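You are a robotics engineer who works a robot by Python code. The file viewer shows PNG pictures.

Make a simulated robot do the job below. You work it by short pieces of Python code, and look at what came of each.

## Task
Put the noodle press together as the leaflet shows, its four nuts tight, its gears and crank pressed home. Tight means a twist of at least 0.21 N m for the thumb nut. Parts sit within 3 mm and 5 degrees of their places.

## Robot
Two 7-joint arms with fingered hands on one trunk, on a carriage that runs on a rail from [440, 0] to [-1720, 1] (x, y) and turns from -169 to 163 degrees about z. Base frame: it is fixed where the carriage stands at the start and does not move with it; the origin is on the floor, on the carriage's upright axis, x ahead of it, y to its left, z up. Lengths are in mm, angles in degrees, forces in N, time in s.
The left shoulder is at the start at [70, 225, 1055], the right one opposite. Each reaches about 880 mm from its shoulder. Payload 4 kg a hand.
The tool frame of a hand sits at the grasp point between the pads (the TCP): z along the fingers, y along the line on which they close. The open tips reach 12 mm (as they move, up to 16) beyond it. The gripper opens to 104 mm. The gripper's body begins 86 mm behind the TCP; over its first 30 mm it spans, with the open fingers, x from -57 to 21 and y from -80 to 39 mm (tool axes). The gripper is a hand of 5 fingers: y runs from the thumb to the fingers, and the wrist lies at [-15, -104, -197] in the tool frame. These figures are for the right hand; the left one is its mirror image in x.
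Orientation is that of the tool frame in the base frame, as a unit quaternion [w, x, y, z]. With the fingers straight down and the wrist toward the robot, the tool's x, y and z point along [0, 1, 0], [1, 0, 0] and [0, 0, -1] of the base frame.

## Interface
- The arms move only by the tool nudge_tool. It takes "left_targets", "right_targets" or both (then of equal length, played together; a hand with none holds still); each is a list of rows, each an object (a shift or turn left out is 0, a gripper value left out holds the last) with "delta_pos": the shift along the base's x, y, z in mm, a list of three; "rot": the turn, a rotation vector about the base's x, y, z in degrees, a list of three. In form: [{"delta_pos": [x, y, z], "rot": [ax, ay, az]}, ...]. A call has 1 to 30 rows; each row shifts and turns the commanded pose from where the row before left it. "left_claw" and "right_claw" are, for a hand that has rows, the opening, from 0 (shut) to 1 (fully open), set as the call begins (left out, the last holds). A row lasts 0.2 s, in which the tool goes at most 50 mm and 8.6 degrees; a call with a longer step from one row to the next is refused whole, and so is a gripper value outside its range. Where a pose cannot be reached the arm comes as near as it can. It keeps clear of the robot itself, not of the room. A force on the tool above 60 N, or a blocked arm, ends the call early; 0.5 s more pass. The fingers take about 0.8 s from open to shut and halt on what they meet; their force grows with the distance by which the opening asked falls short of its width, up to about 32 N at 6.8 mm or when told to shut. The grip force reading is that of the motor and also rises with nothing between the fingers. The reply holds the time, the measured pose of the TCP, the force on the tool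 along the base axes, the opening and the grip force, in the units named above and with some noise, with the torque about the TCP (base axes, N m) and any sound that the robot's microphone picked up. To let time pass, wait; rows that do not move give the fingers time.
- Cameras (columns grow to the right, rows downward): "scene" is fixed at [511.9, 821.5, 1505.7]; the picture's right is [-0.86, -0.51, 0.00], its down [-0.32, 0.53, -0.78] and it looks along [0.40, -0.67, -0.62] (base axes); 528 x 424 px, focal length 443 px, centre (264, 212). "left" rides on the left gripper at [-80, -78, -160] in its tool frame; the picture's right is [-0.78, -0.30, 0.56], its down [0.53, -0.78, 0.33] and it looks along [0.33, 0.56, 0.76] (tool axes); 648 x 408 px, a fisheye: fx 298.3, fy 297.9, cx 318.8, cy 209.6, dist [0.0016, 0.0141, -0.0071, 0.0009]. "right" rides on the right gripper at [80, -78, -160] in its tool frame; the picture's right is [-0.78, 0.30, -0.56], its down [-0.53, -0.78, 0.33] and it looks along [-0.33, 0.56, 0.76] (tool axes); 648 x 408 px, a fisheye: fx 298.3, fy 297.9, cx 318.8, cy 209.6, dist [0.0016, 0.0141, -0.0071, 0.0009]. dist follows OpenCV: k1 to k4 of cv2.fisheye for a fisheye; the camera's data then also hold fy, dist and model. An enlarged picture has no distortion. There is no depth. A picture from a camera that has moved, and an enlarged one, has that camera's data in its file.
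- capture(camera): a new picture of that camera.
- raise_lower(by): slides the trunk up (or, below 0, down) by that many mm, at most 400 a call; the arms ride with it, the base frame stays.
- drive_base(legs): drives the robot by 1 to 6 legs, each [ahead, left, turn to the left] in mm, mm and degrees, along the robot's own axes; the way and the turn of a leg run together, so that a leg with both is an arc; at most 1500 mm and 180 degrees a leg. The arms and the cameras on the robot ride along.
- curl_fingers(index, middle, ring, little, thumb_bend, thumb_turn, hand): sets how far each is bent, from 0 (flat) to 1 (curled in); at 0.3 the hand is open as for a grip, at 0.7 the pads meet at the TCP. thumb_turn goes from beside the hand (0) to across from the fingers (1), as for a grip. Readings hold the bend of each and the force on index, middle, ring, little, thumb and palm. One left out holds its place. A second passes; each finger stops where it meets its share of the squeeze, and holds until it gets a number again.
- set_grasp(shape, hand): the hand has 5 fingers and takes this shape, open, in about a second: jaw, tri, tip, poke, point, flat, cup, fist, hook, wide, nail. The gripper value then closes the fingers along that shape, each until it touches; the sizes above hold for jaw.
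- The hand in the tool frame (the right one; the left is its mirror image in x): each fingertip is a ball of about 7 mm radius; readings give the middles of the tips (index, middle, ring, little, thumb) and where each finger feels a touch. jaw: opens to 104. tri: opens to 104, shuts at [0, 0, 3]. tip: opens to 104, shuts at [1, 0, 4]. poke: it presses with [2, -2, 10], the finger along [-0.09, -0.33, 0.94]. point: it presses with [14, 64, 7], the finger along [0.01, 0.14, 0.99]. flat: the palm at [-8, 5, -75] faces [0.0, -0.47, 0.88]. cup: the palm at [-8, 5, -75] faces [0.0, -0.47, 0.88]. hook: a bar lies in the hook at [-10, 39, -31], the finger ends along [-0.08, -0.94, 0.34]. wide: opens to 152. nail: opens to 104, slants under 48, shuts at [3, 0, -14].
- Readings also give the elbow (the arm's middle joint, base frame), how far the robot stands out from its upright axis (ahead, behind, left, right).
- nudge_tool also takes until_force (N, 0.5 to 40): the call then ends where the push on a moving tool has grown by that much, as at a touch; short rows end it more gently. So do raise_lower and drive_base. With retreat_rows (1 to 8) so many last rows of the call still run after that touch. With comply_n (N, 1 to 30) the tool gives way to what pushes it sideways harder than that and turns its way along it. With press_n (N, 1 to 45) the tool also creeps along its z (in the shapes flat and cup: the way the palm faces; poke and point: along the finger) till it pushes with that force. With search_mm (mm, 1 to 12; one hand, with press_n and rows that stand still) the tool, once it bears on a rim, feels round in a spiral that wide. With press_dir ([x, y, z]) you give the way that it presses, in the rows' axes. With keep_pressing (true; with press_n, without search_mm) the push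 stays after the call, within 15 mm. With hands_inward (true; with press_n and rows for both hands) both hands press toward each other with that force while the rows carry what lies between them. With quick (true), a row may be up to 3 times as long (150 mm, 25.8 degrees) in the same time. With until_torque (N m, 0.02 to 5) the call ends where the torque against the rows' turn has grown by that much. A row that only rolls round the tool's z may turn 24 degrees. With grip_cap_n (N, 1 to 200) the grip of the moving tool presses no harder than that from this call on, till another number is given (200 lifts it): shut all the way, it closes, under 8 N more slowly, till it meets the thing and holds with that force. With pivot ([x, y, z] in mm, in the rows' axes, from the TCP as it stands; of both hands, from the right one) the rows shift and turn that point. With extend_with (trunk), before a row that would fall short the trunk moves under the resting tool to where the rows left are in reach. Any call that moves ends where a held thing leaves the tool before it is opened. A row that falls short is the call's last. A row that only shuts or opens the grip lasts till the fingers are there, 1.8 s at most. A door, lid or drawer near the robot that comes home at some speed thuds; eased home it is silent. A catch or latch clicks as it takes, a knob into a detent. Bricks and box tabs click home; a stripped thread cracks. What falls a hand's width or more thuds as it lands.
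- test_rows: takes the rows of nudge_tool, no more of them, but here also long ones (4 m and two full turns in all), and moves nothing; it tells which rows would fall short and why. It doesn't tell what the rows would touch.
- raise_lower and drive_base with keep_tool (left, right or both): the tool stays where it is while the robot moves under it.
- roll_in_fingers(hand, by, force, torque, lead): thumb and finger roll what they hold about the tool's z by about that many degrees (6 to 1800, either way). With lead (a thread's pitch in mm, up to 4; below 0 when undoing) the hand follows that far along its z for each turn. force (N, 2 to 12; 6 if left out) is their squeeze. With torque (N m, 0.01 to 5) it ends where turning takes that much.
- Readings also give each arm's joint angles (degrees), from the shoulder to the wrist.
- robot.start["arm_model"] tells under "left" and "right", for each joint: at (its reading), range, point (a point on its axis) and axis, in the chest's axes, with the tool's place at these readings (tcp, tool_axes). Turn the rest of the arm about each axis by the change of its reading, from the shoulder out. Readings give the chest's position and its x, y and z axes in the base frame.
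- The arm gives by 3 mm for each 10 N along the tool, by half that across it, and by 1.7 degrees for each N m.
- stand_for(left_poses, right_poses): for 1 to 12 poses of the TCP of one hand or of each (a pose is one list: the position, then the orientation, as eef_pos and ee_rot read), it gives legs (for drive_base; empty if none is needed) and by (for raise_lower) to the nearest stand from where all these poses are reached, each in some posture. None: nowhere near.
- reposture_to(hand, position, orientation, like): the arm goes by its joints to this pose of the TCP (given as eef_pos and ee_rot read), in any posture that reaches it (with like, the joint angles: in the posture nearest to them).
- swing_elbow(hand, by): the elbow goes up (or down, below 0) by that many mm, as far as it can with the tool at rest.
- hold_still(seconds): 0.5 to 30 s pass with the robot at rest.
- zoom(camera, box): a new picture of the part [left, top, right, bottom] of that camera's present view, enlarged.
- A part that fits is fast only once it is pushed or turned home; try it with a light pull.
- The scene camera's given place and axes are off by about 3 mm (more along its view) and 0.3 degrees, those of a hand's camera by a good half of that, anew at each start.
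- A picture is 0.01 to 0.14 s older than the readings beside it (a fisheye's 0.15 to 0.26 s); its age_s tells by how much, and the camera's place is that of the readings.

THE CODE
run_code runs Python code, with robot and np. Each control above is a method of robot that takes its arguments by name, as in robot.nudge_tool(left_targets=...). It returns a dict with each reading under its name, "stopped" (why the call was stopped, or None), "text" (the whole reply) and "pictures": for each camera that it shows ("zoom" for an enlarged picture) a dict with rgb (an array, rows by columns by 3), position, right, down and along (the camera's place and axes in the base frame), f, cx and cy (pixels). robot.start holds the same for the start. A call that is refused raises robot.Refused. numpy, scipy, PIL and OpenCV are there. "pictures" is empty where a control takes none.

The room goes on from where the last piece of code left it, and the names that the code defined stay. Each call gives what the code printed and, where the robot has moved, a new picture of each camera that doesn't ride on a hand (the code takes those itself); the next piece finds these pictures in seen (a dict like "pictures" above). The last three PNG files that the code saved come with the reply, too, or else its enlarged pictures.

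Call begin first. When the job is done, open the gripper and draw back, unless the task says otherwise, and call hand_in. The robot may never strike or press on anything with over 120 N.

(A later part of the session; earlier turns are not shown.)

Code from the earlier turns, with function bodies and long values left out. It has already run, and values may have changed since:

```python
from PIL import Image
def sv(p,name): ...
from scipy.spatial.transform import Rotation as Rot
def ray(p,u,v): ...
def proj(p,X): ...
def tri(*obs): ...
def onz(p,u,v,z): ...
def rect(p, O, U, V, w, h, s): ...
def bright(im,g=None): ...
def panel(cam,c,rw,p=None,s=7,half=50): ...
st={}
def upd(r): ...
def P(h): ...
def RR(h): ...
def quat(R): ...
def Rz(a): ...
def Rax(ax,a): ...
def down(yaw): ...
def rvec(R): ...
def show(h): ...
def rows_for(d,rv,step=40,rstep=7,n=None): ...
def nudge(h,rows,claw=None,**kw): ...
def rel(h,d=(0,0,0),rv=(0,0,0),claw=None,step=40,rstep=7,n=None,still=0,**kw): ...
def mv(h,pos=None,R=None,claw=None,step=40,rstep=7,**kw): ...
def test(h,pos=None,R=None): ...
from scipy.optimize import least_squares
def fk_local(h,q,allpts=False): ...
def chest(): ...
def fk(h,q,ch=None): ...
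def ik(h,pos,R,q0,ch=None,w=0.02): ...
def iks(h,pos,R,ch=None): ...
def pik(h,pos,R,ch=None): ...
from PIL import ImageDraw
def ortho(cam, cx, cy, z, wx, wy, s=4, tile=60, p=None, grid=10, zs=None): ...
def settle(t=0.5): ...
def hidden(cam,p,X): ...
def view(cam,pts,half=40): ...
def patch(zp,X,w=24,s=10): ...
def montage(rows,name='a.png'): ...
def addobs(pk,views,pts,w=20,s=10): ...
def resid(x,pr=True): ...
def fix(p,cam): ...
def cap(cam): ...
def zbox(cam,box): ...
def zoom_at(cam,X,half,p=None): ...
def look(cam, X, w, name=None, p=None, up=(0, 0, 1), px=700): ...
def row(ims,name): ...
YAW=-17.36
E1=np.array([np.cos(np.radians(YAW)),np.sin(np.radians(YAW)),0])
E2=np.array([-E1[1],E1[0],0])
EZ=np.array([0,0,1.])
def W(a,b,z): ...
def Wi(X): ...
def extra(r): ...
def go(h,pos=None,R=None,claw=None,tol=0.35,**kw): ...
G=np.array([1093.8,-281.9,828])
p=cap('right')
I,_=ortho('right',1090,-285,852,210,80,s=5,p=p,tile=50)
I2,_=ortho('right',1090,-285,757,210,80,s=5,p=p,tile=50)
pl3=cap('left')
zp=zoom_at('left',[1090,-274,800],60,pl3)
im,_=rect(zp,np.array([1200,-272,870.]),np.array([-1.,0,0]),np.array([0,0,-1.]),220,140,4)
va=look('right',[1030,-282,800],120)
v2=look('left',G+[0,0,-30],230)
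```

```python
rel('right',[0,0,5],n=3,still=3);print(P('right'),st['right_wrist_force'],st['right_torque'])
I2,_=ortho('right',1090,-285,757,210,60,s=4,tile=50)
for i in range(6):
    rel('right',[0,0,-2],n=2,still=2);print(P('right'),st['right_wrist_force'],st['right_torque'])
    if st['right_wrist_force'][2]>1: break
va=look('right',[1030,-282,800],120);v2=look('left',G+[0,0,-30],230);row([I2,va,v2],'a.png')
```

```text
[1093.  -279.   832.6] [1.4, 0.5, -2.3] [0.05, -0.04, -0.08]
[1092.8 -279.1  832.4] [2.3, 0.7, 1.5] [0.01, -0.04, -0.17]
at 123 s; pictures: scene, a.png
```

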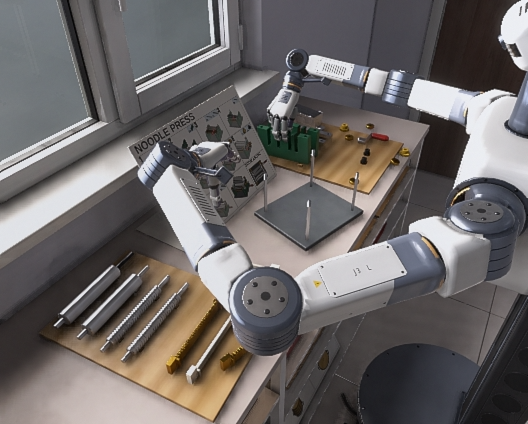

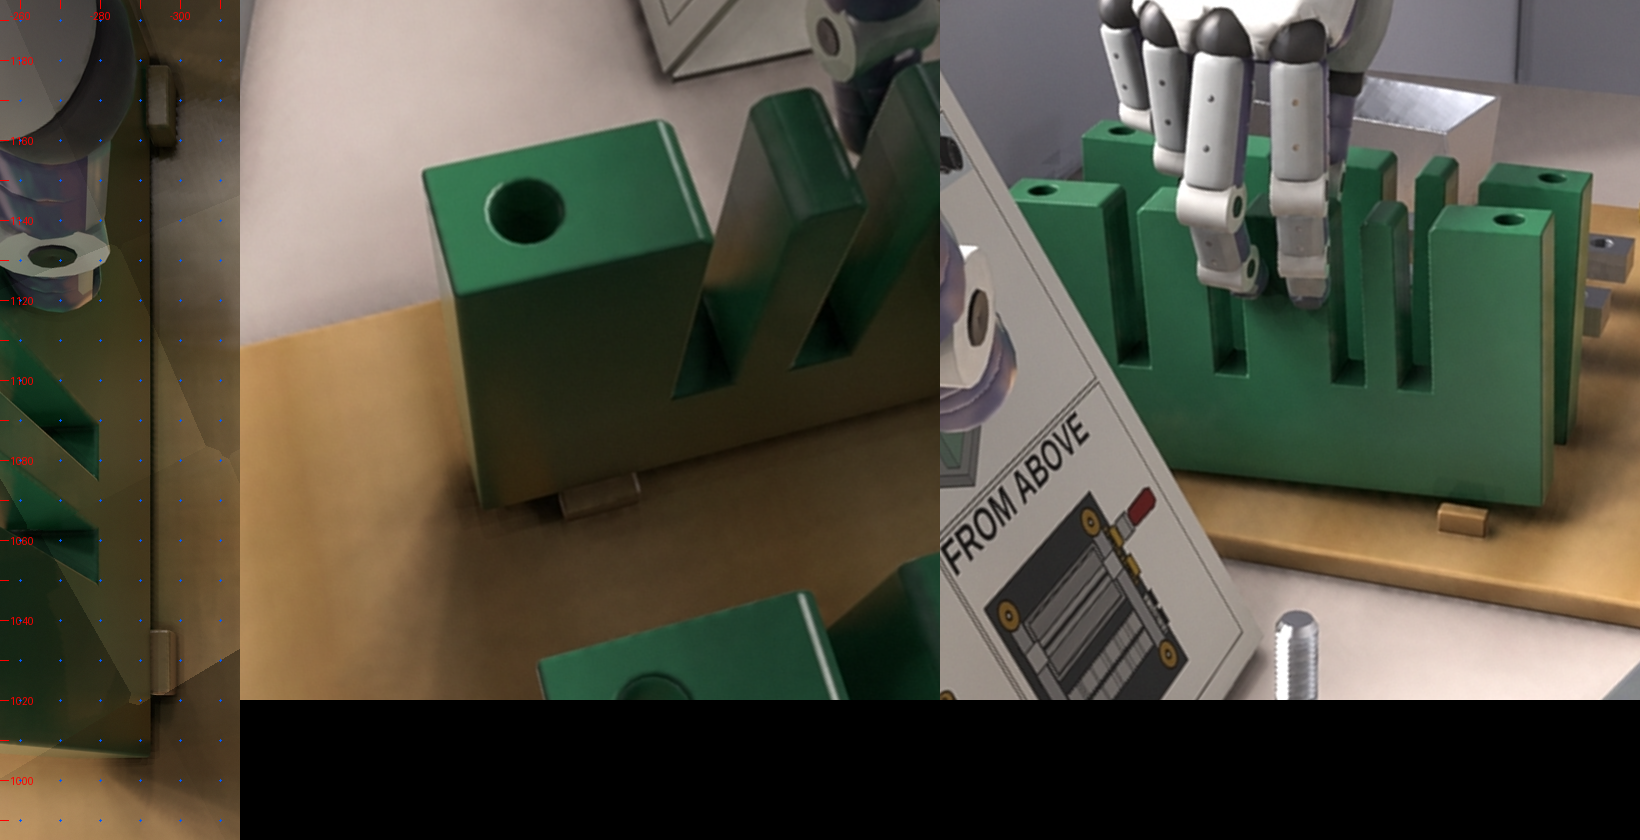

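```python
rel('right',[0,0,8],n=4,still=2);print(P('right'),st['right_wrist_force'],st['right_torque'])
rel('right',[0,1,0],[0,0,-0.7],n=2,still=3);print(P('right'),st['right_wrist_force'],st['right_torque'])
I2,_=ortho('right',1090,-285,759,210,60,s=4,tile=50)
va=look('right',[1030,-292,760],50);v2=look('left',[1030,-272,760],70);row([I2,va,v2],'a.png')
```

```text
[1090.2 -280.1  837.2] [-0.7, -1.8, -7.1] [-0.02, 0.01, -0.07]
[1092.8 -279.1  837. ] [0.1, 1.1, -6.5] [0.02, 0.03, 0.03]
at 125 s; pictures: scene, a.png
```

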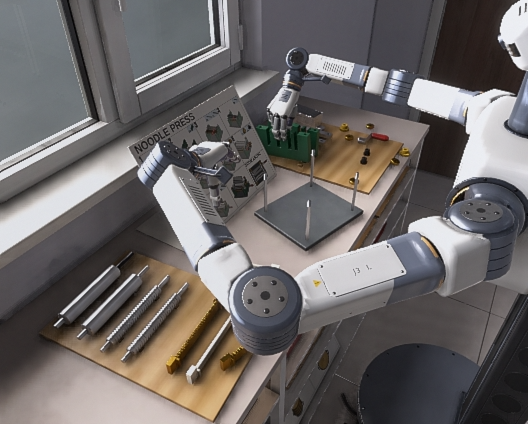

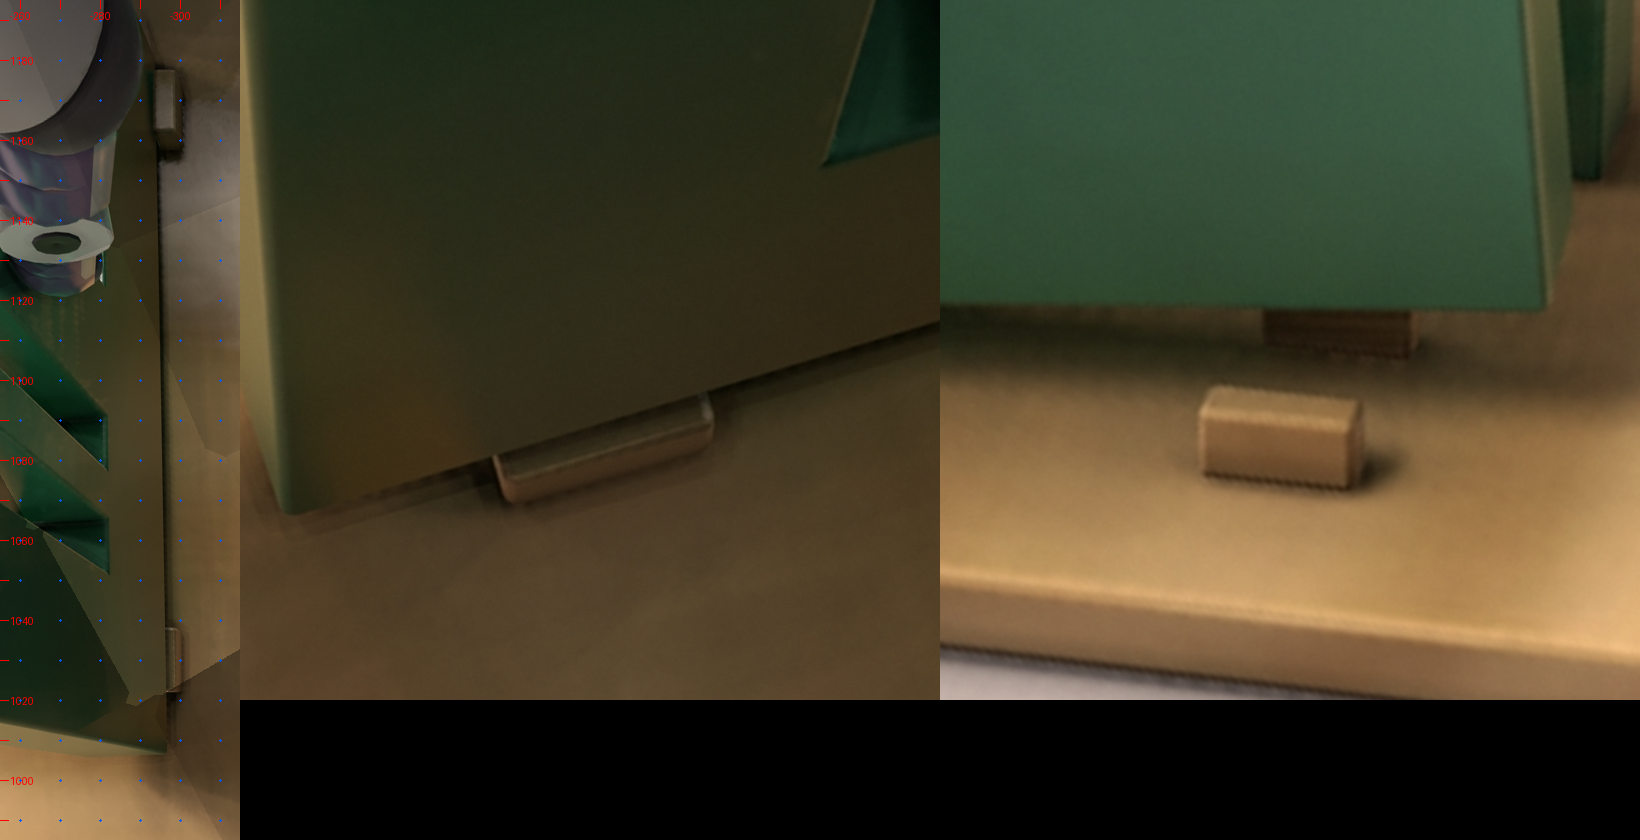

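```python
rel('right',[0,1.5,0],[0,0,-2.5],n=3,still=3);print(P('right'),st['right_wrist_force'],st['right_torque'])
I2,_=ortho('right',1090,-285,759,210,60,s=4,tile=50)
va=look('right',[1030,-292,760],50);v2=look('left',[1030,-272,760],70);row([I2,va,v2],'a.png')
```

```text
[1092.1 -277.2  836.8] [0.0, 0.0, -6.8] [0.07, 0.01, -0.01]
at 127 s; pictures: scene, a.png
```

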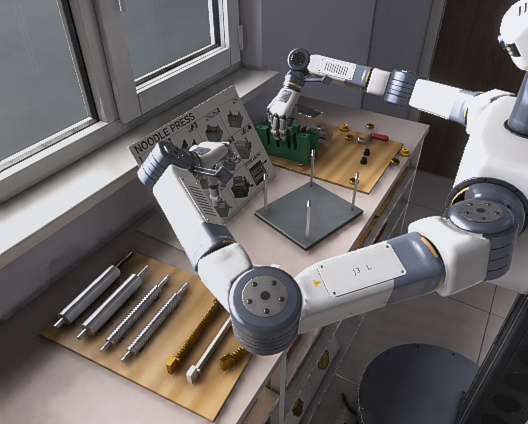

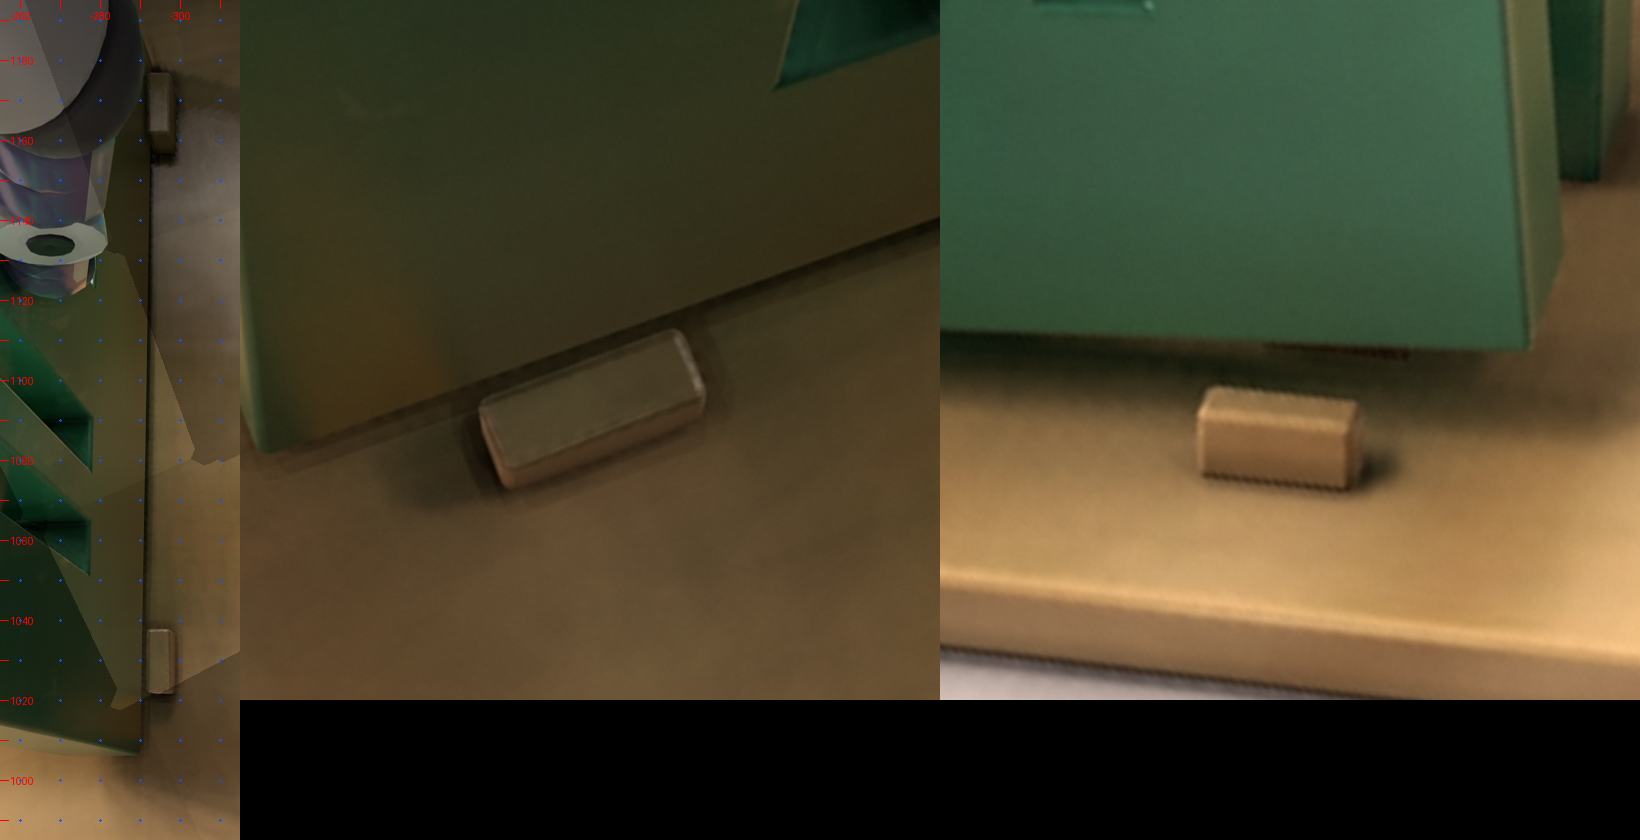

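```python
rel('right',[0,0.8,0],[0,0,-0.3],n=2,still=2)
for i in range(8):
    rel('right',[0,0,-2.5],n=2,still=2);print(P('right'),st['right_wrist_force'],st['right_torque'])
    if st['right_wrist_force'][2]>0: break
va=look('right',[1030,-292,760],50);v2=look('left',[1030,-272,760],70);row([va,v2],'a.png')
```

```text
[1092.7 -276.1  835. ] [0.0, 0.2, -6.3] [0.04, -0.01, 0.02]
[1091.7 -275.4  832.4] [0.3, 0.3, -5.8] [0.06, -0.04, 0.04]
[1092.1 -276.1  830.3] [-1.5, 0.5, -7.4] [0.07, -0.05, 0.05]
[1092.2 -276.2  829.5] [0.5, -0.4, -1.9] [0.09, -0.05, 0.03]
[1092.2 -276.2  829.1] [1.2, -1.5, 3.1] [0.02, -0.06, 0.05]
at 132 s; pictures: scene, a.png
```

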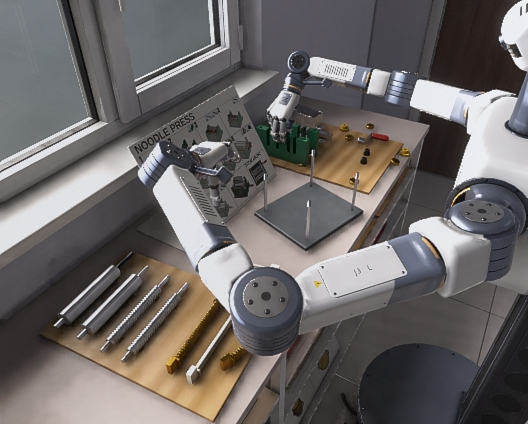

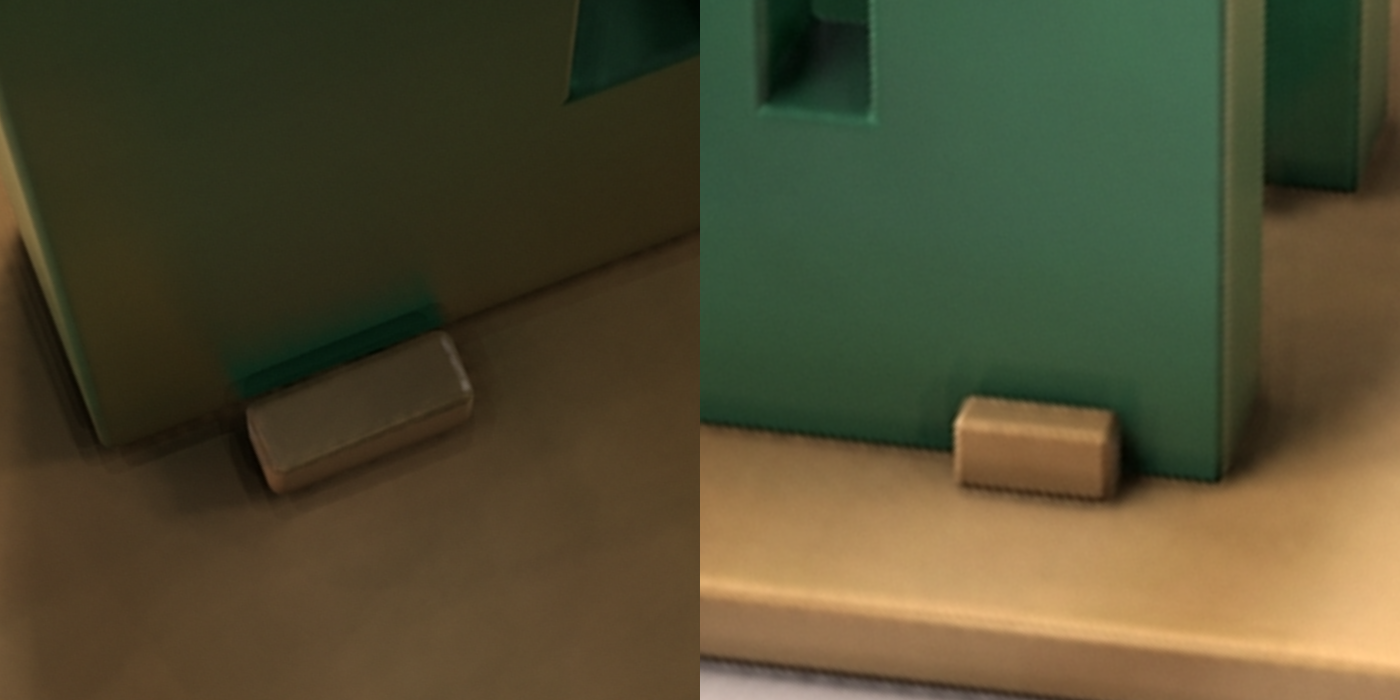

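```python
rel('right',[0,-4.5,1],[0,0,2],n=3,still=1)
rel('right',claw=0.38,still=4)
rel('right',[0,0,60],step=15)
upd(robot.set_grasp(shape='jaw',hand='right'))
go('right',[1101,-281.9,900],down(90),claw=0.38);show('right')
I2,_=ortho('right',1100,-285,846.5,200,60,s=5,tile=50)
pl3=cap('left');zp=zoom_at('left',[1090,-274,800],60,pl3)
im,_=rect(zp,np.array([1200,-272,870.]),np.array([-1.,0,0]),np.array([0,0,-1.]),220,140,5)
row([I2,im],'a.png')
```

```text
right t 141.3 pos [1099.7 -281.9  899.8] y [-0.  1.  0.] z [-0.01 -0.   -1.  ] F [-0.7, -0.1, -0.1] T [0.01, -0.02, 0.0] gap 39.3 grip 0.0 ff [0.1, 0.0, 0.0, 0.0, 0.1, 0.1] stop None
at 141 s; pictures: scene, a.png
```

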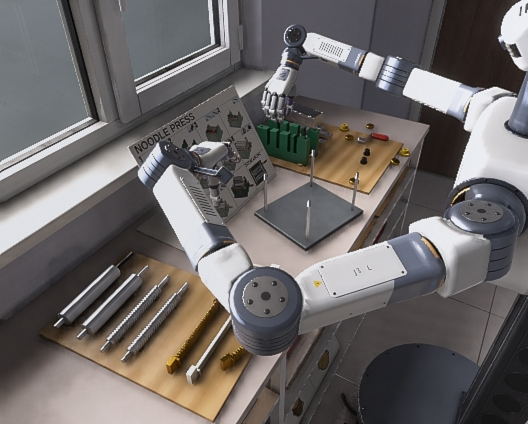

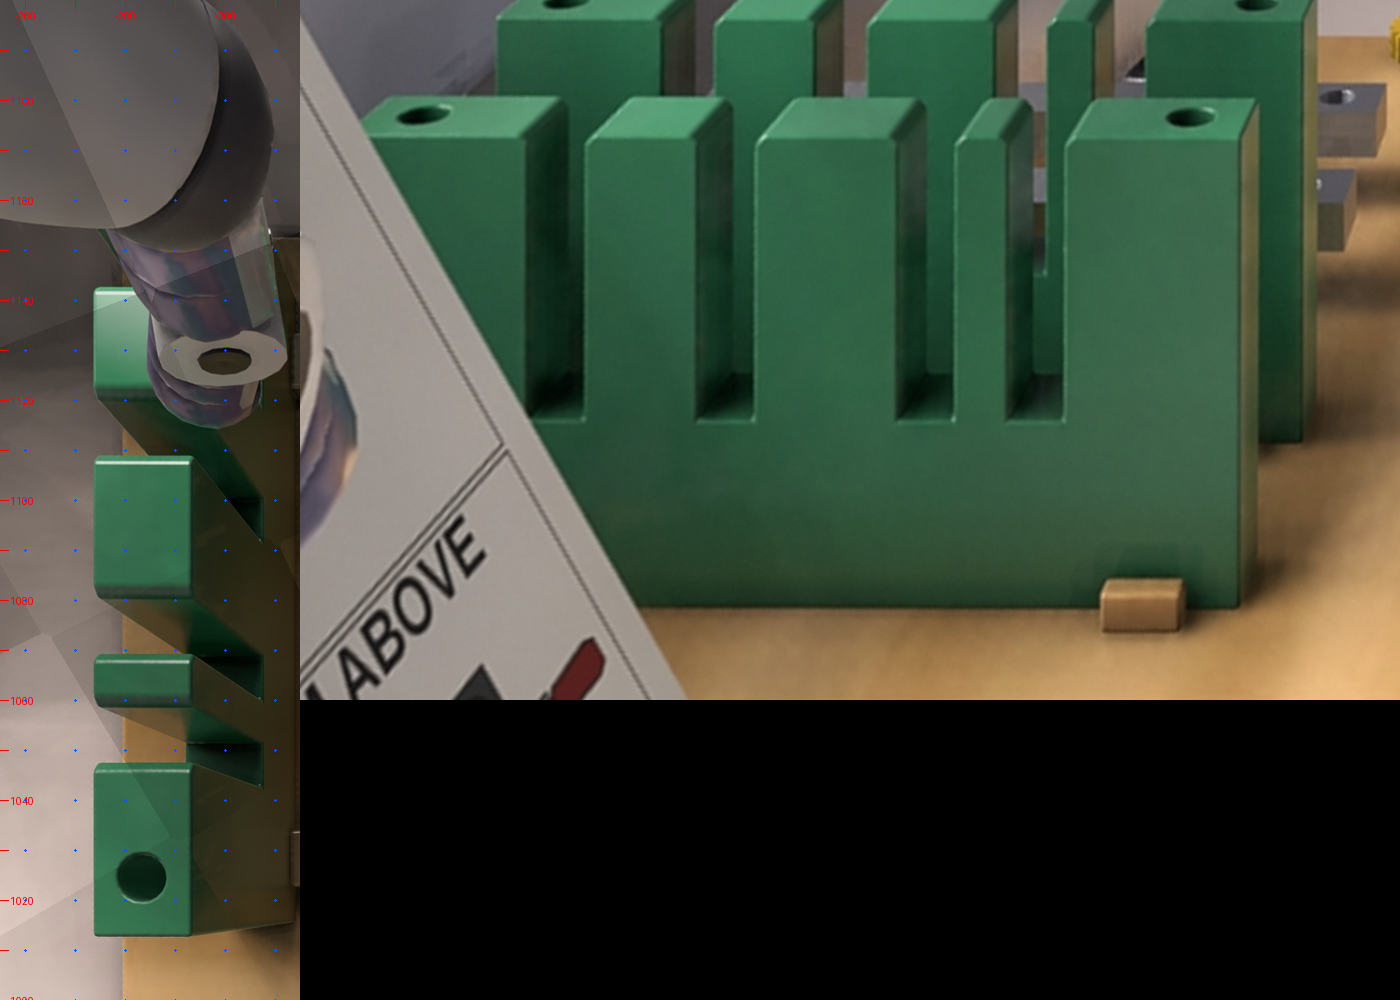

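```python
G=np.array([1103,-283,827.])
go('right',G+[0,0,30],down(90))
mv('right',G,step=10,until_force=5);go('right',G,down(90));show('right')
rel('right',claw=0,still=5,grip_cap_n=24);show('right')
for i in range(3):
    settle();print(st['right_fingertips'],st['right_finger forces'])
def sideview(y=-272):
    pl3=cap('left');zp=zoom_at('left',[1090,y,800],60,pl3)
    return rect(zp,np.array([1200,y,870.]),np.array([-1.,0,0]),np.array([0,0,-1.]),220,140,3.5)[0]
a=sideview()
rel('right',[0,0,8],n=4,still=3);show('right')
for i in range(3):
    settle();print(st['right_fingertips'],st['right_finger forces'])
row([a,sideview()],'a.png')
```

```text
right t 147.8 pos [1103.7 -282.9  828.6] y [-0.    1.   -0.01] z [ 0.01 -0.01 -1.  ] F [-1.2, -0.5, 0.3] T [-0.01, 0.0, 0.01] gap 39.3 grip 0.1 ff [0.0, 0.0, 0.0, 0.0, 0.0, 0.0] stop None
right t 150.0 pos [1103.9 -283.   828.6] y [-0.01  1.   -0.  ] z [ 0. -0. -1.] F [2.6, -1.0, 0.4] T [-0.01, 0.03, 0.1] gap 13.7 grip 24.5 ff [11.9, 6.1, 3.8, 2.8, 21.3, 0.1] stop None
[[5.8, 14.9, 3.2], [-11.4, 13.1, 3.2], [-26.7, 16.1, 0.0], [-43.6, 13.8, -12.0], [0.8, -13.5, 3.7]] [11.8, 6.2, 3.8, 2.9, 21.4, 0.0]
[[5.8, 14.9, 3.2], [-11.4, 13.1, 3.2], [-26.7, 16.1, 0.0], [-43.6, 13.8, -12.0], [0.8, -13.5, 3.7]] [11.8, 6.0, 3.9, 2.9, 21.4, 0.1]
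[[5.8, 14.9, 3.2], [-11.4, 13.1, 3.2], [-26.7, 16.1, 0.0], [-43.6, 13.8, -12.0], [0.8, -13.5, 3.7]] [11.8, 6.0, 3.9, 3.0, 21.4, 0.1]
right t 153.1 pos [1102.8 -283.5  833.1] y [-0.01  1.   -0.  ] z [ 0. -0. -1.] F [-0.1, -0.1, -6.8] T [0.02, 0.02, 0.03] gap 13.3 grip 24.3 ff [12.7, 5.2, 3.9, 2.0, 20.0, 0.1] stop None
[[5.2, 16.1, 3.8], [-11.4, 13.1, 3.2], [-26.7, 16.1, 0.0], [-42.5, 13.8, -13.6], [0.8, -12.8, 1.7]] [12.5, 6.1, 4.0, 1.5, 19.5, 0.1]
[[5.2, 16.1, 3.8], [-11.4, 13.1, 3.2], [-26.7, 16.1, 0.0], [-42.5, 13.8, -13.6], [0.8, -12.8, 1.7]] [12.4, 6.1, 4.0, 1.6, 19.7, 0.1]
[[5.2, 16.1, 3.8], [-11.4, 13.1, 3.2], [-26.7, 16.1, 0.0], [-42.5, 13.8, -13.6], [0.8, -12.8, 1.7]] [12.4, 6.1, 4.0, 1.5, 19.6, 0.0]
at 155 s; pictures: scene, a.png
```

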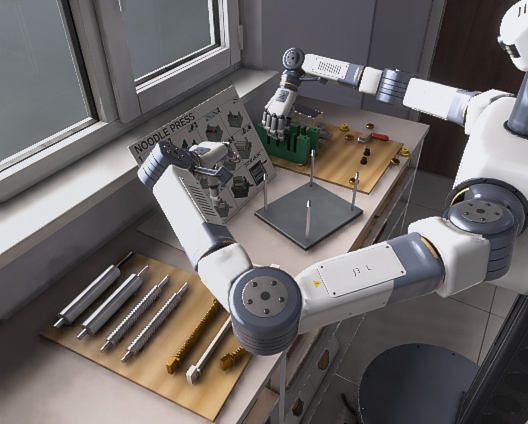

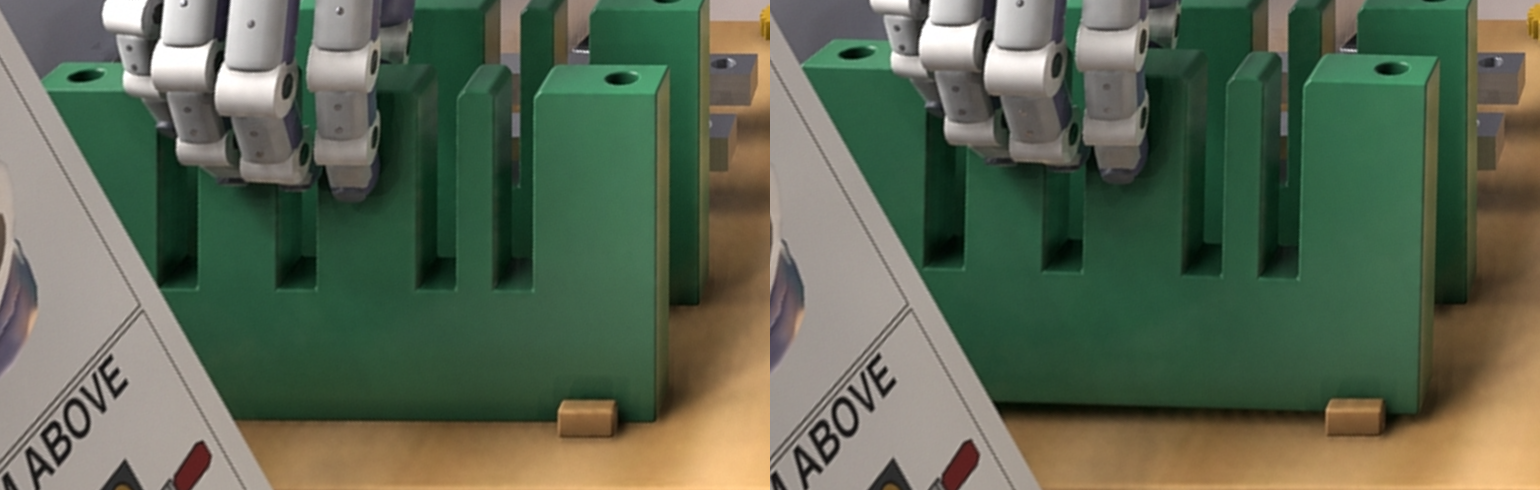

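```python
rel('right',[0,0,25],step=5,still=3);show('right');print(st['right_fingertips'])
settle(1);print(st['right_fingertips'])
a=sideview()
I2,_=ortho('right',1100,-285,846.5+P('right')[2]-828.6,200,60,s=4,tile=50)
row([I2,a],'a.png')
```

```text
right t 157.0 pos [1102.2 -283.1  862. ] y [-0.01  1.   -0.  ] z [ 0. -0. -1.] F [0.6, 0.2, -7.5] T [-0.03, 0.02, 0.03] gap 12.8 grip 24.3 ff [12.9, 5.4, 3.4, 2.0, 19.7, 0.0] stop None
[[7.4, 15.8, 4.2], [-11.4, 13.1, 3.2], [-26.7, 16.1, 0.0], [-43.4, 13.8, -12.5], [0.6, -13.0, 2.9]]
[[5.7, 15.7, 3.8], [-11.4, 13.1, 3.2], [-26.7, 16.1, 0.0], [-42.7, 13.8, -12.7], [0.6, -13.0, 2.9]]
at 158 s; pictures: scene, a.png
```

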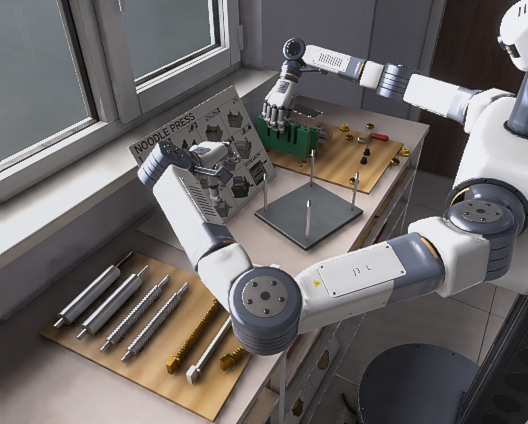

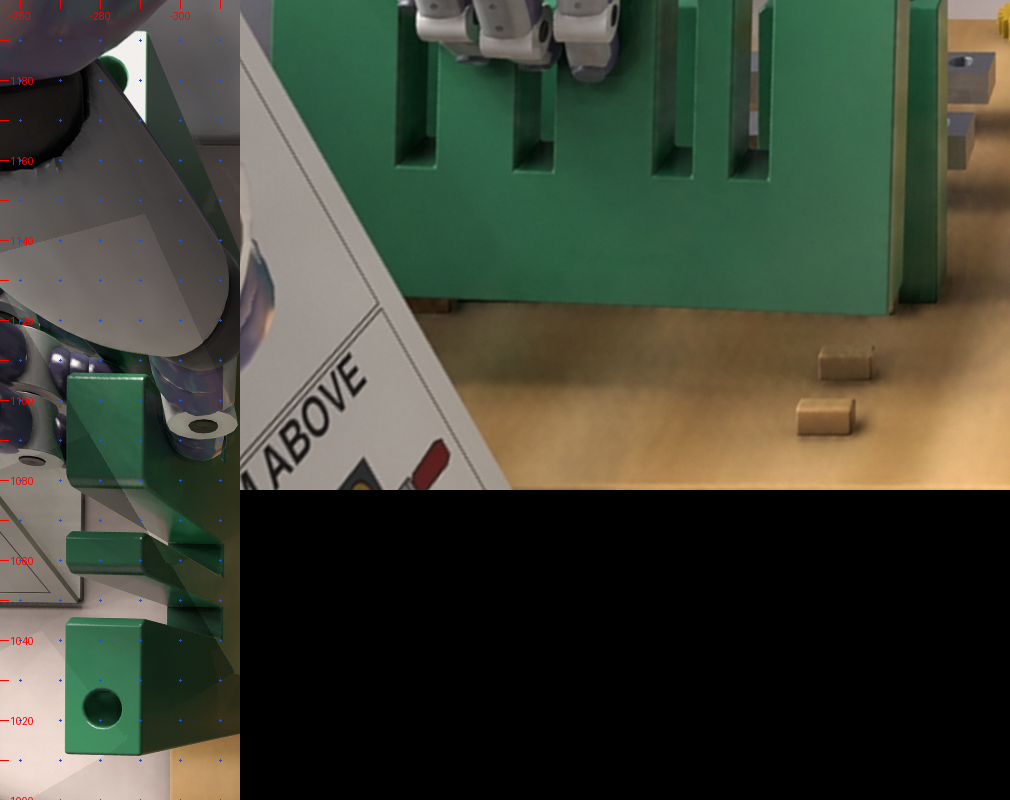

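```python
RLo=Rax([1,0,0],-40)@down(-90)
test('left',[1040,240,900],RLo)
mv('left',[1040,240,900],RLo);print(st['left_joint angles'],st['left_elbow'])
rel('right',[0,0,125],step=15);show('right')
mv('right',[930,-250,987],down(90+YAW),step=18,rstep=2);show('right');print(st['right_fingertips'])
go('right',W(0,90,975),down(90+YAW),step=18);show('right');print(st['right_fingertips'],st['right_joint angles'])
sv(cap('right'),'b.png')
vl=look('left',W(0,90,915),230,px=1100);sv(vl,'a.png')
```

```text
every row is in reach
left fingertips at the last pose, as now bent (base frame): [[1033.0, 193.0, 935.0], [1050.0, 192.0, 935.0], [1067.0, 194.0, 939.0], [1082.0, 208.0, 952.0], [1039.0, 284.0, 861.0]]
[69.1, 44.9, -60.0, 53.6, 146.0, -86.1, -86.3] [733.9, 452.3, 977.4]
right t 161.5 pos [1105.  -281.6  986.6] y [-0.  1. -0.] z [ 0.  0. -1.] F [-0.2, -0.2, -7.9] T [-0.01, -0.02, 0.0] gap 11.9 grip 24.3 ff [12.8, 7.3, 3.6, 1.7, 19.1, 0.0] stop None
right t 164.1 pos [ 927.2 -250.2  986.5] y [ 0.3   0.95 -0.01] z [-0.01 -0.   -1.  ] F [0.3, 0.5, -8.3] T [-0.01, 0.0, -0.02] gap 12.0 grip 23.6 ff [13.2, 6.6, 3.5, 1.3, 19.0, 0.1] stop None
[[5.9, 15.2, 4.3], [-10.6, 12.1, 4.2], [-26.7, 16.1, 0.0], [-43.1, 13.5, -12.1], [0.1, -14.3, 2.6]]
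right t 169.3 pos [929.7  20.8 975.9] y [0.3  0.95 0.  ] z [ 0.  0. -1.] F [0.1, 0.4, -7.1] T [-0.02, -0.01, -0.02] gap 12.0 grip 24.1 ff [13.7, 5.1, 3.2, 1.7, 19.3, 0.1] stop None
[[5.9, 15.2, 4.3], [-10.6, 12.1, 4.2], [-27.5, 15.0, 0.3], [-42.9, 12.2, -13.0], [0.1, -14.3, 2.6]] [90.7, 28.0, -71.3, 99.7, 94.0, -71.5, -0.3]
at 169 s; pictures: scene, b.png, a.png
```

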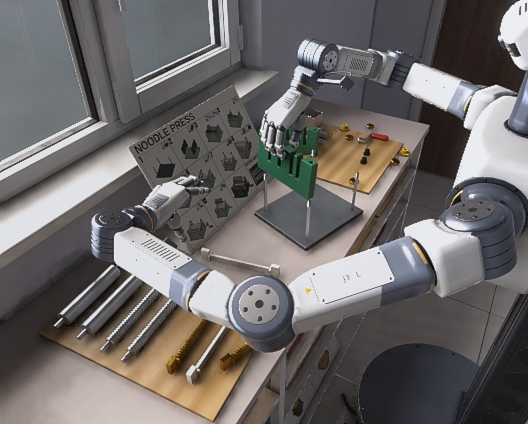

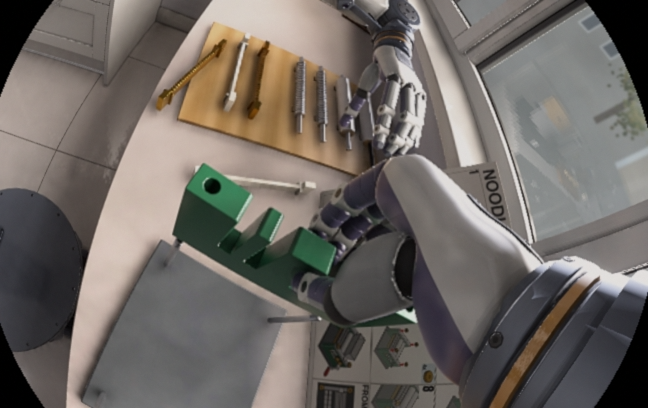

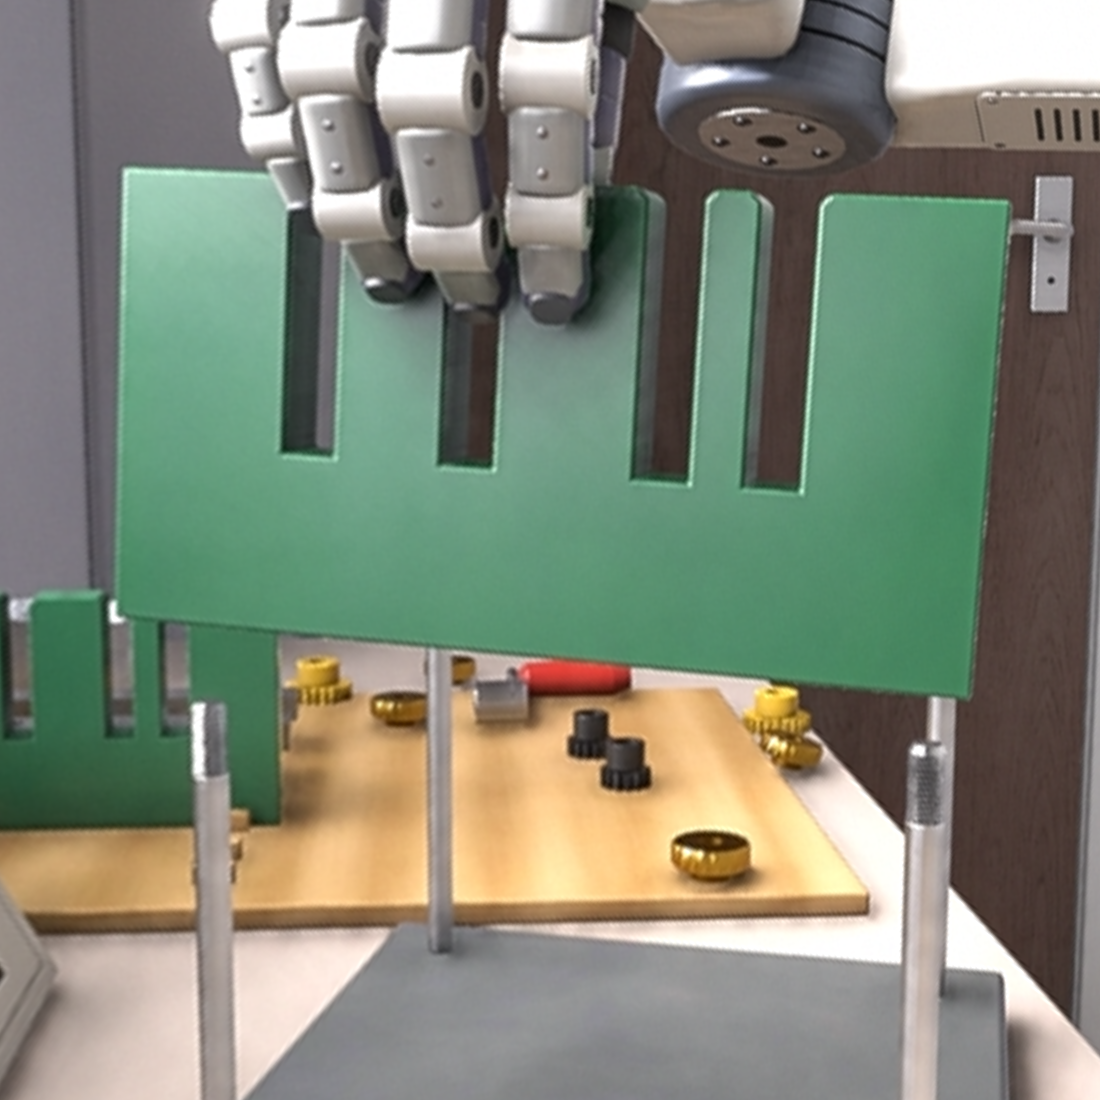

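```python
settle();show('right')
vl=look('left',W(0,90,915),230,px=1100)
vr1=look('right',W(-70,88,925),90,up=E2);vr2=look('right',W(75,82,895),70,up=E2)
row([vr1,vr2],'a.png');sv(vl,'b.png')
```

```text
right t 169.8 pos [929.5  20.7 975.8] y [0.3  0.95 0.  ] z [ 0.  0. -1.] F [-0.2, 0.3, -7.4] T [0.02, -0.01, 0.02] gap 12.0 grip 24.4 ff [13.7, 5.2, 3.3, 1.6, 19.3, 0.1] stop None
at 170 s; pictures: scene, a.png, b.png
```

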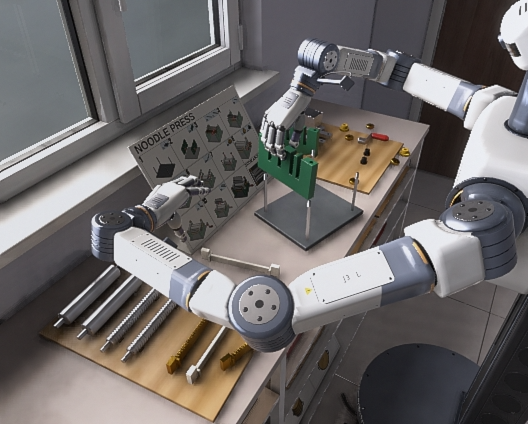

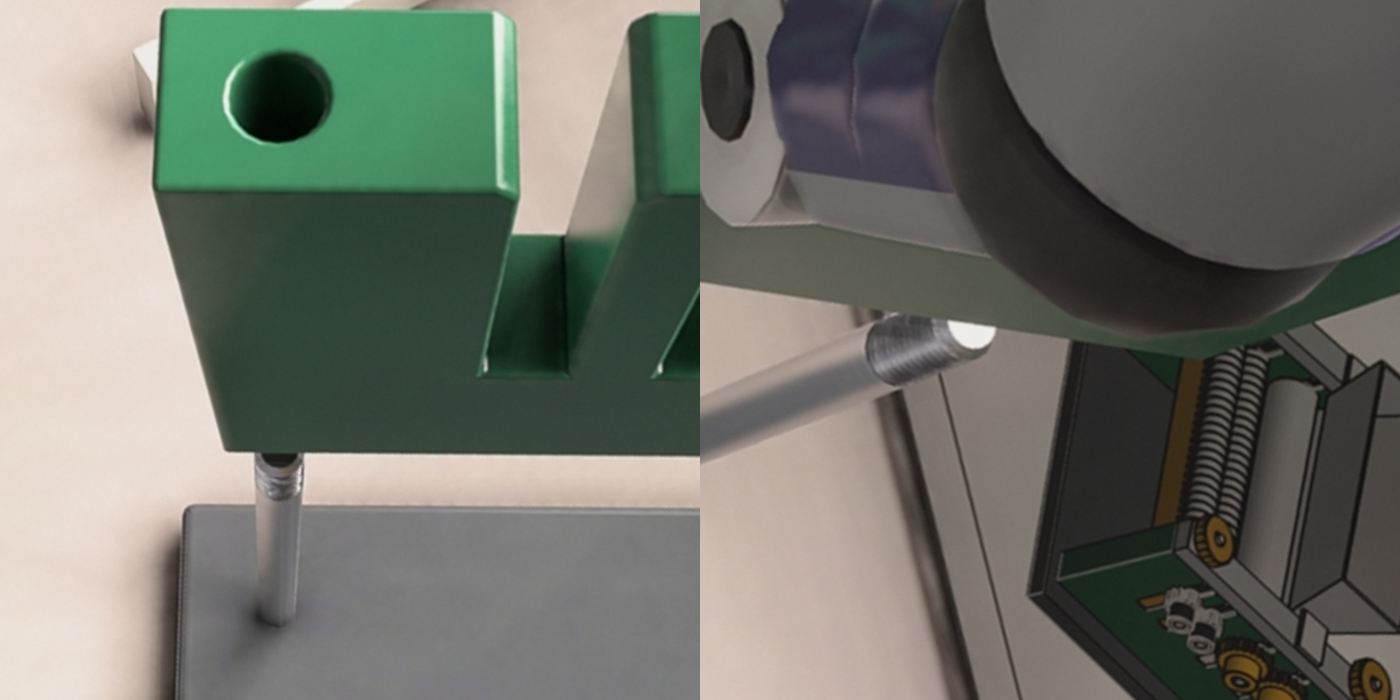

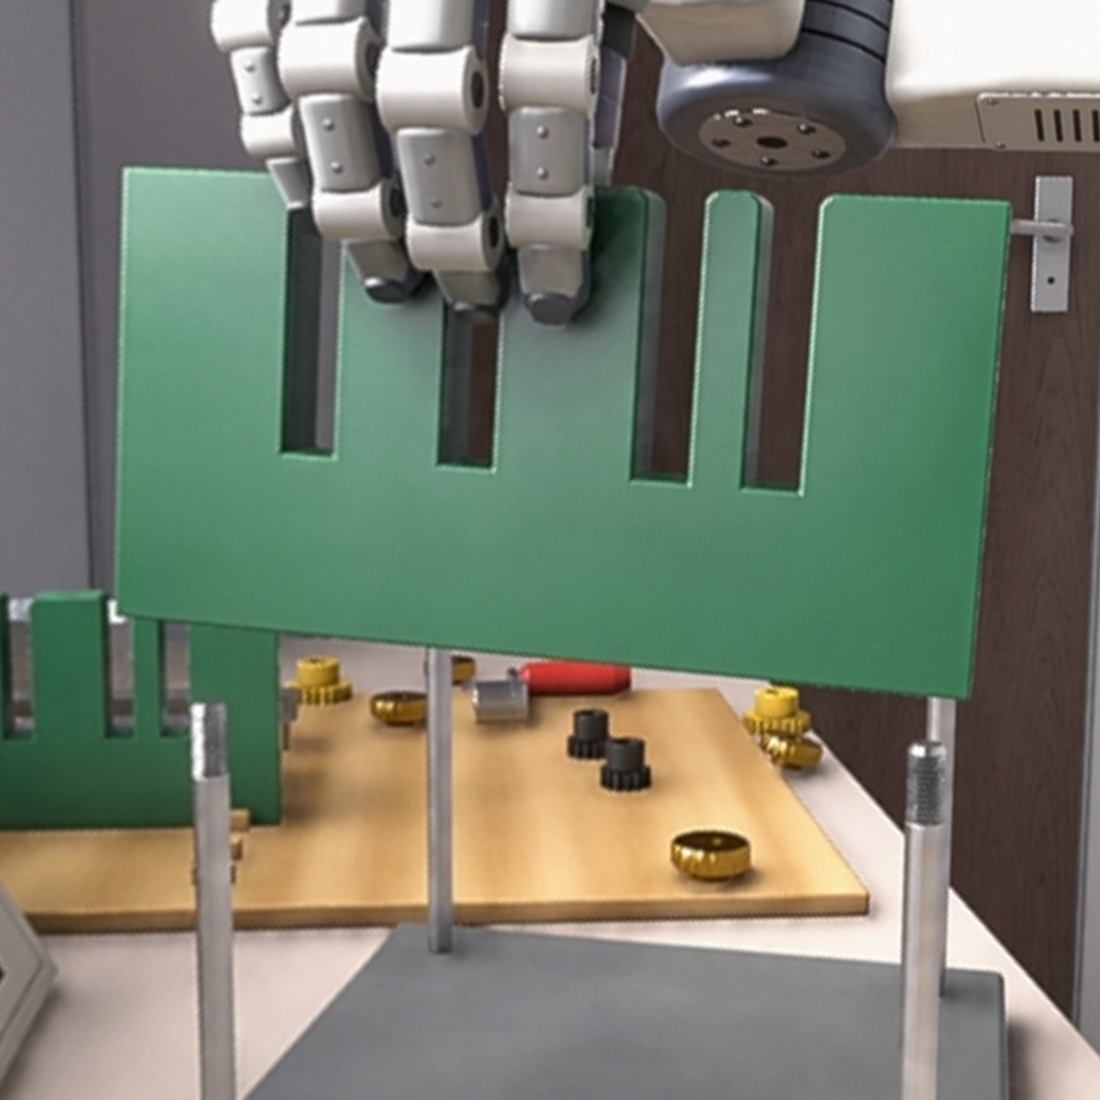

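```python
RW=np.array([E1,E2,EZ]).T
def fitpose(obs,anch,x0,dims0=None,dsig=None,osig=0.7,verbose=True):
    # obs: (view,camkey,u,v,point or fn(dims)); anch: (view,camkey,u,v,press-frame point). pose in the press frame: a,b,z, rotvec(deg)
    cams=sorted({o[1] for o in obs}|{o[1] for o in anch});nd=0 if dims0 is None else len(dims0)
    def f(x,raw=False):
        R=Rot.from_rotvec(np.radians(x[3:6])).as_matrix();dm=x[6:6+nd];off={c:x[6+nd+3*i:9+nd+3*i] for i,c in enumerate(cams)};out=[]
        for k,(v,c,u,w,pt) in enumerate(list(obs)+list(anch)):
            pt=np.array(pt(dm) if callable(pt) else pt,float)
            X=W(*(x[:3]+R@pt)) if k<len(obs) else W(*pt)
            o,d=ray(v,u,w);e=X-(o+off[c]);out.append(e-d*(e@d))
        if raw: return np.linalg.norm(out,axis=1)
        r=[np.ravel(out)/0.25,x[6+nd:]/osig]
        if nd: r.append((dm-dims0)/dsig)
        return np.concatenate(r)
    s=least_squares(f,np.r_[x0,dims0 if nd else [],np.zeros(3*len(cams))]);x=s.x
    if verbose: print('pose',x[:6],'dims',x[6:6+nd],'off',cams,x[6+nd:],'res',f(x,True))
    return x[:3],Rot.from_rotvec(np.radians(x[3:6])).as_matrix(),x[6:6+nd]
PT=[(-77.8,89.85,878.2),(77.8,89.85,878.2),(77.8,-89.85,878.2),(-77.8,-89.85,878.2)]
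obs=[(vl,'L',123,168,lambda d:(d[0],d[1],d[2])),(vl,'L',1010,201,lambda d:(-d[0],d[1],d[2])),(vl,'L',971,697,lambda d:(-d[0],d[1],0)),(vl,'L',117,614,lambda d:(d[0],d[1],0)),
(vr1,'R',278,96,lambda d:(-77.8,0,d[2])),(vr1,'R',162,9,lambda d:(-d[0],d[1],d[2])),(vr1,'R',153,191,lambda d:(-d[0],-d[1],d[2])),(vr1,'R',223,451,lambda d:(-d[0],-d[1],0)),(vr2,'R',508,359,lambda d:(d[0],-d[1],0))]
anch=[(vl,'L',208,705,PT[1]),(vl,'L',927,745,PT[0]),(vr1,'R',280,453,PT[0]),(vr2,'R',272,331,PT[1])]
t,R,dm=fitpose(obs,anch,[0,90,895,0,0,0],np.array([89.8,9.8,94.5]),np.array([1,1,2.]))
print('holes',t+R@[-77.8,0,0],t+R@[77.8,0,0],'tcp',Wi(P('right')))
```

```text
pose [  3.31  94.68 895.96   1.28  -2.63  -0.59] dims [89.48  9.66 93.85] off ['L', 'R'] [ 0.47 -0.79  0.42  1.18  1.3   1.17] res [0.26 0.08 0.3  0.35 0.18 0.16 0.28 0.2  0.05 0.21 0.12 0.23 0.3 ]
holes [-74.41  95.53 892.4 ] [ 81.02  93.83 899.52] tcp [  1.51  92.3  975.8 ]
at 170 s; pictures: none, as the robot has not moved
```

```python
def inhand(h,t,R):
    # part pose (press frame) -> in tool frame
    return RR(h).T@(W(*t)-P(h)),RR(h).T@RW@R
def handfor(ih,t,R=np.eye(3)):
    Rh=RW@R@ih[1].T; return W(*t)-Rh@ih[0],Rh
def partnow(h,ih):
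    X=P(h)+RR(h)@ih[0];R=RW.T@RR(h)@ih[1];return Wi(X),rvec(R)
IH=inhand('right',t,R)
pos,Rh=handfor(IH,[0,89.85,886])
mv('right',pos,Rh,step=4,rstep=1);print(partnow('right',IH))
for i in range(3):
    settle();print(partnow('right',IH))
for k in range(3):
    mv('right',pos,Rh,step=4,rstep=1);print('corr',partnow('right',IH));settle();print(partnow('right',IH))
```

```text
(array([ -0.52,  89.26, 885.12]), array([-0.01, -0.28, -0.25]))
(array([ -0.4 ,  89.19, 885.32]), array([-0.01, -0.28, -0.25]))
(array([ -0.4 ,  89.19, 885.42]), array([-0.01, -0.28, -0.25]))
(array([ -0.37,  89.1 , 885.42]), array([-0.01, -0.28, -0.25]))
corr (array([  2.27,  90.34, 886.32]), array([-0.  , -0.27,  0.21]))
(array([  2.05,  90.38, 886.22]), array([-0.  , -0.27,  0.21]))
corr (array([ -1.48,  88.98, 885.15]), array([-0.02,  0.54,  0.2 ]))
(array([ -1.33,  88.82, 885.25]), array([-0.02,  0.54,  0.2 ]))
corr (array([ -0.34,  88.88, 886.23]), array([-0.17, -0.07, -0.36]))
(array([ -0.37,  88.98, 886.13]), array([-0.17, -0.07, -0.36]))
at 176 s; pictures: scene
```

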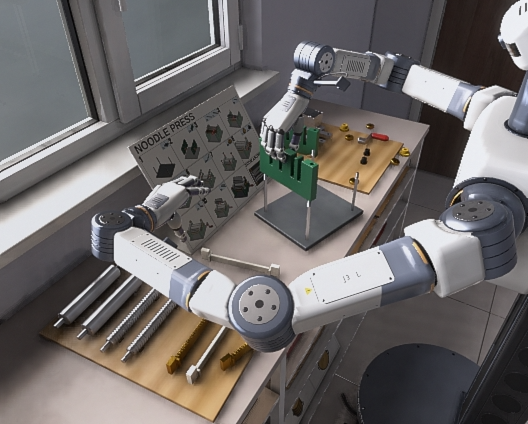

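```python
def mark(v,pts,col=(255,0,0),r=4):
    I=Image.fromarray(v['rgb'] if isinstance(v,dict) else v);return I
def overlay(v,segs=(),pts=(),col=(255,0,0)):
    I=Image.fromarray(v['rgb'].copy());D=ImageDraw.Draw(I)
    for a,b in segs:
        pa,pb=proj(v,a),proj(v,b);D.line([tuple(pa),tuple(pb)],fill=col)
    for x in pts:
        u,w=proj(v,x);D.line([(u-6,w),(u+6,w)],fill=col);D.line([(u,w-6),(u,w+6)],fill=col)
    return np.array(I)
vl=look('left',W(0,90,915),230,px=1100)
vr1=look('right',W(-70,88,915),90,up=E2);vr2=look('right',W(75,82,885),70,up=E2)
row([vr1,vr2],'a.png');sv(vl,'b.png');print(partnow('right',IH),st['right_fingertips'])
```

```text
(array([ -0.37,  88.98, 886.13]), array([-0.17, -0.07, -0.36])) [[4.9, 15.2, 4.4], [-10.6, 12.1, 4.2], [-27.5, 15.0, 0.3], [-42.9, 14.5, -12.3], [0.1, -14.3, 2.6]]
at 176 s; pictures: a.png, b.png
```

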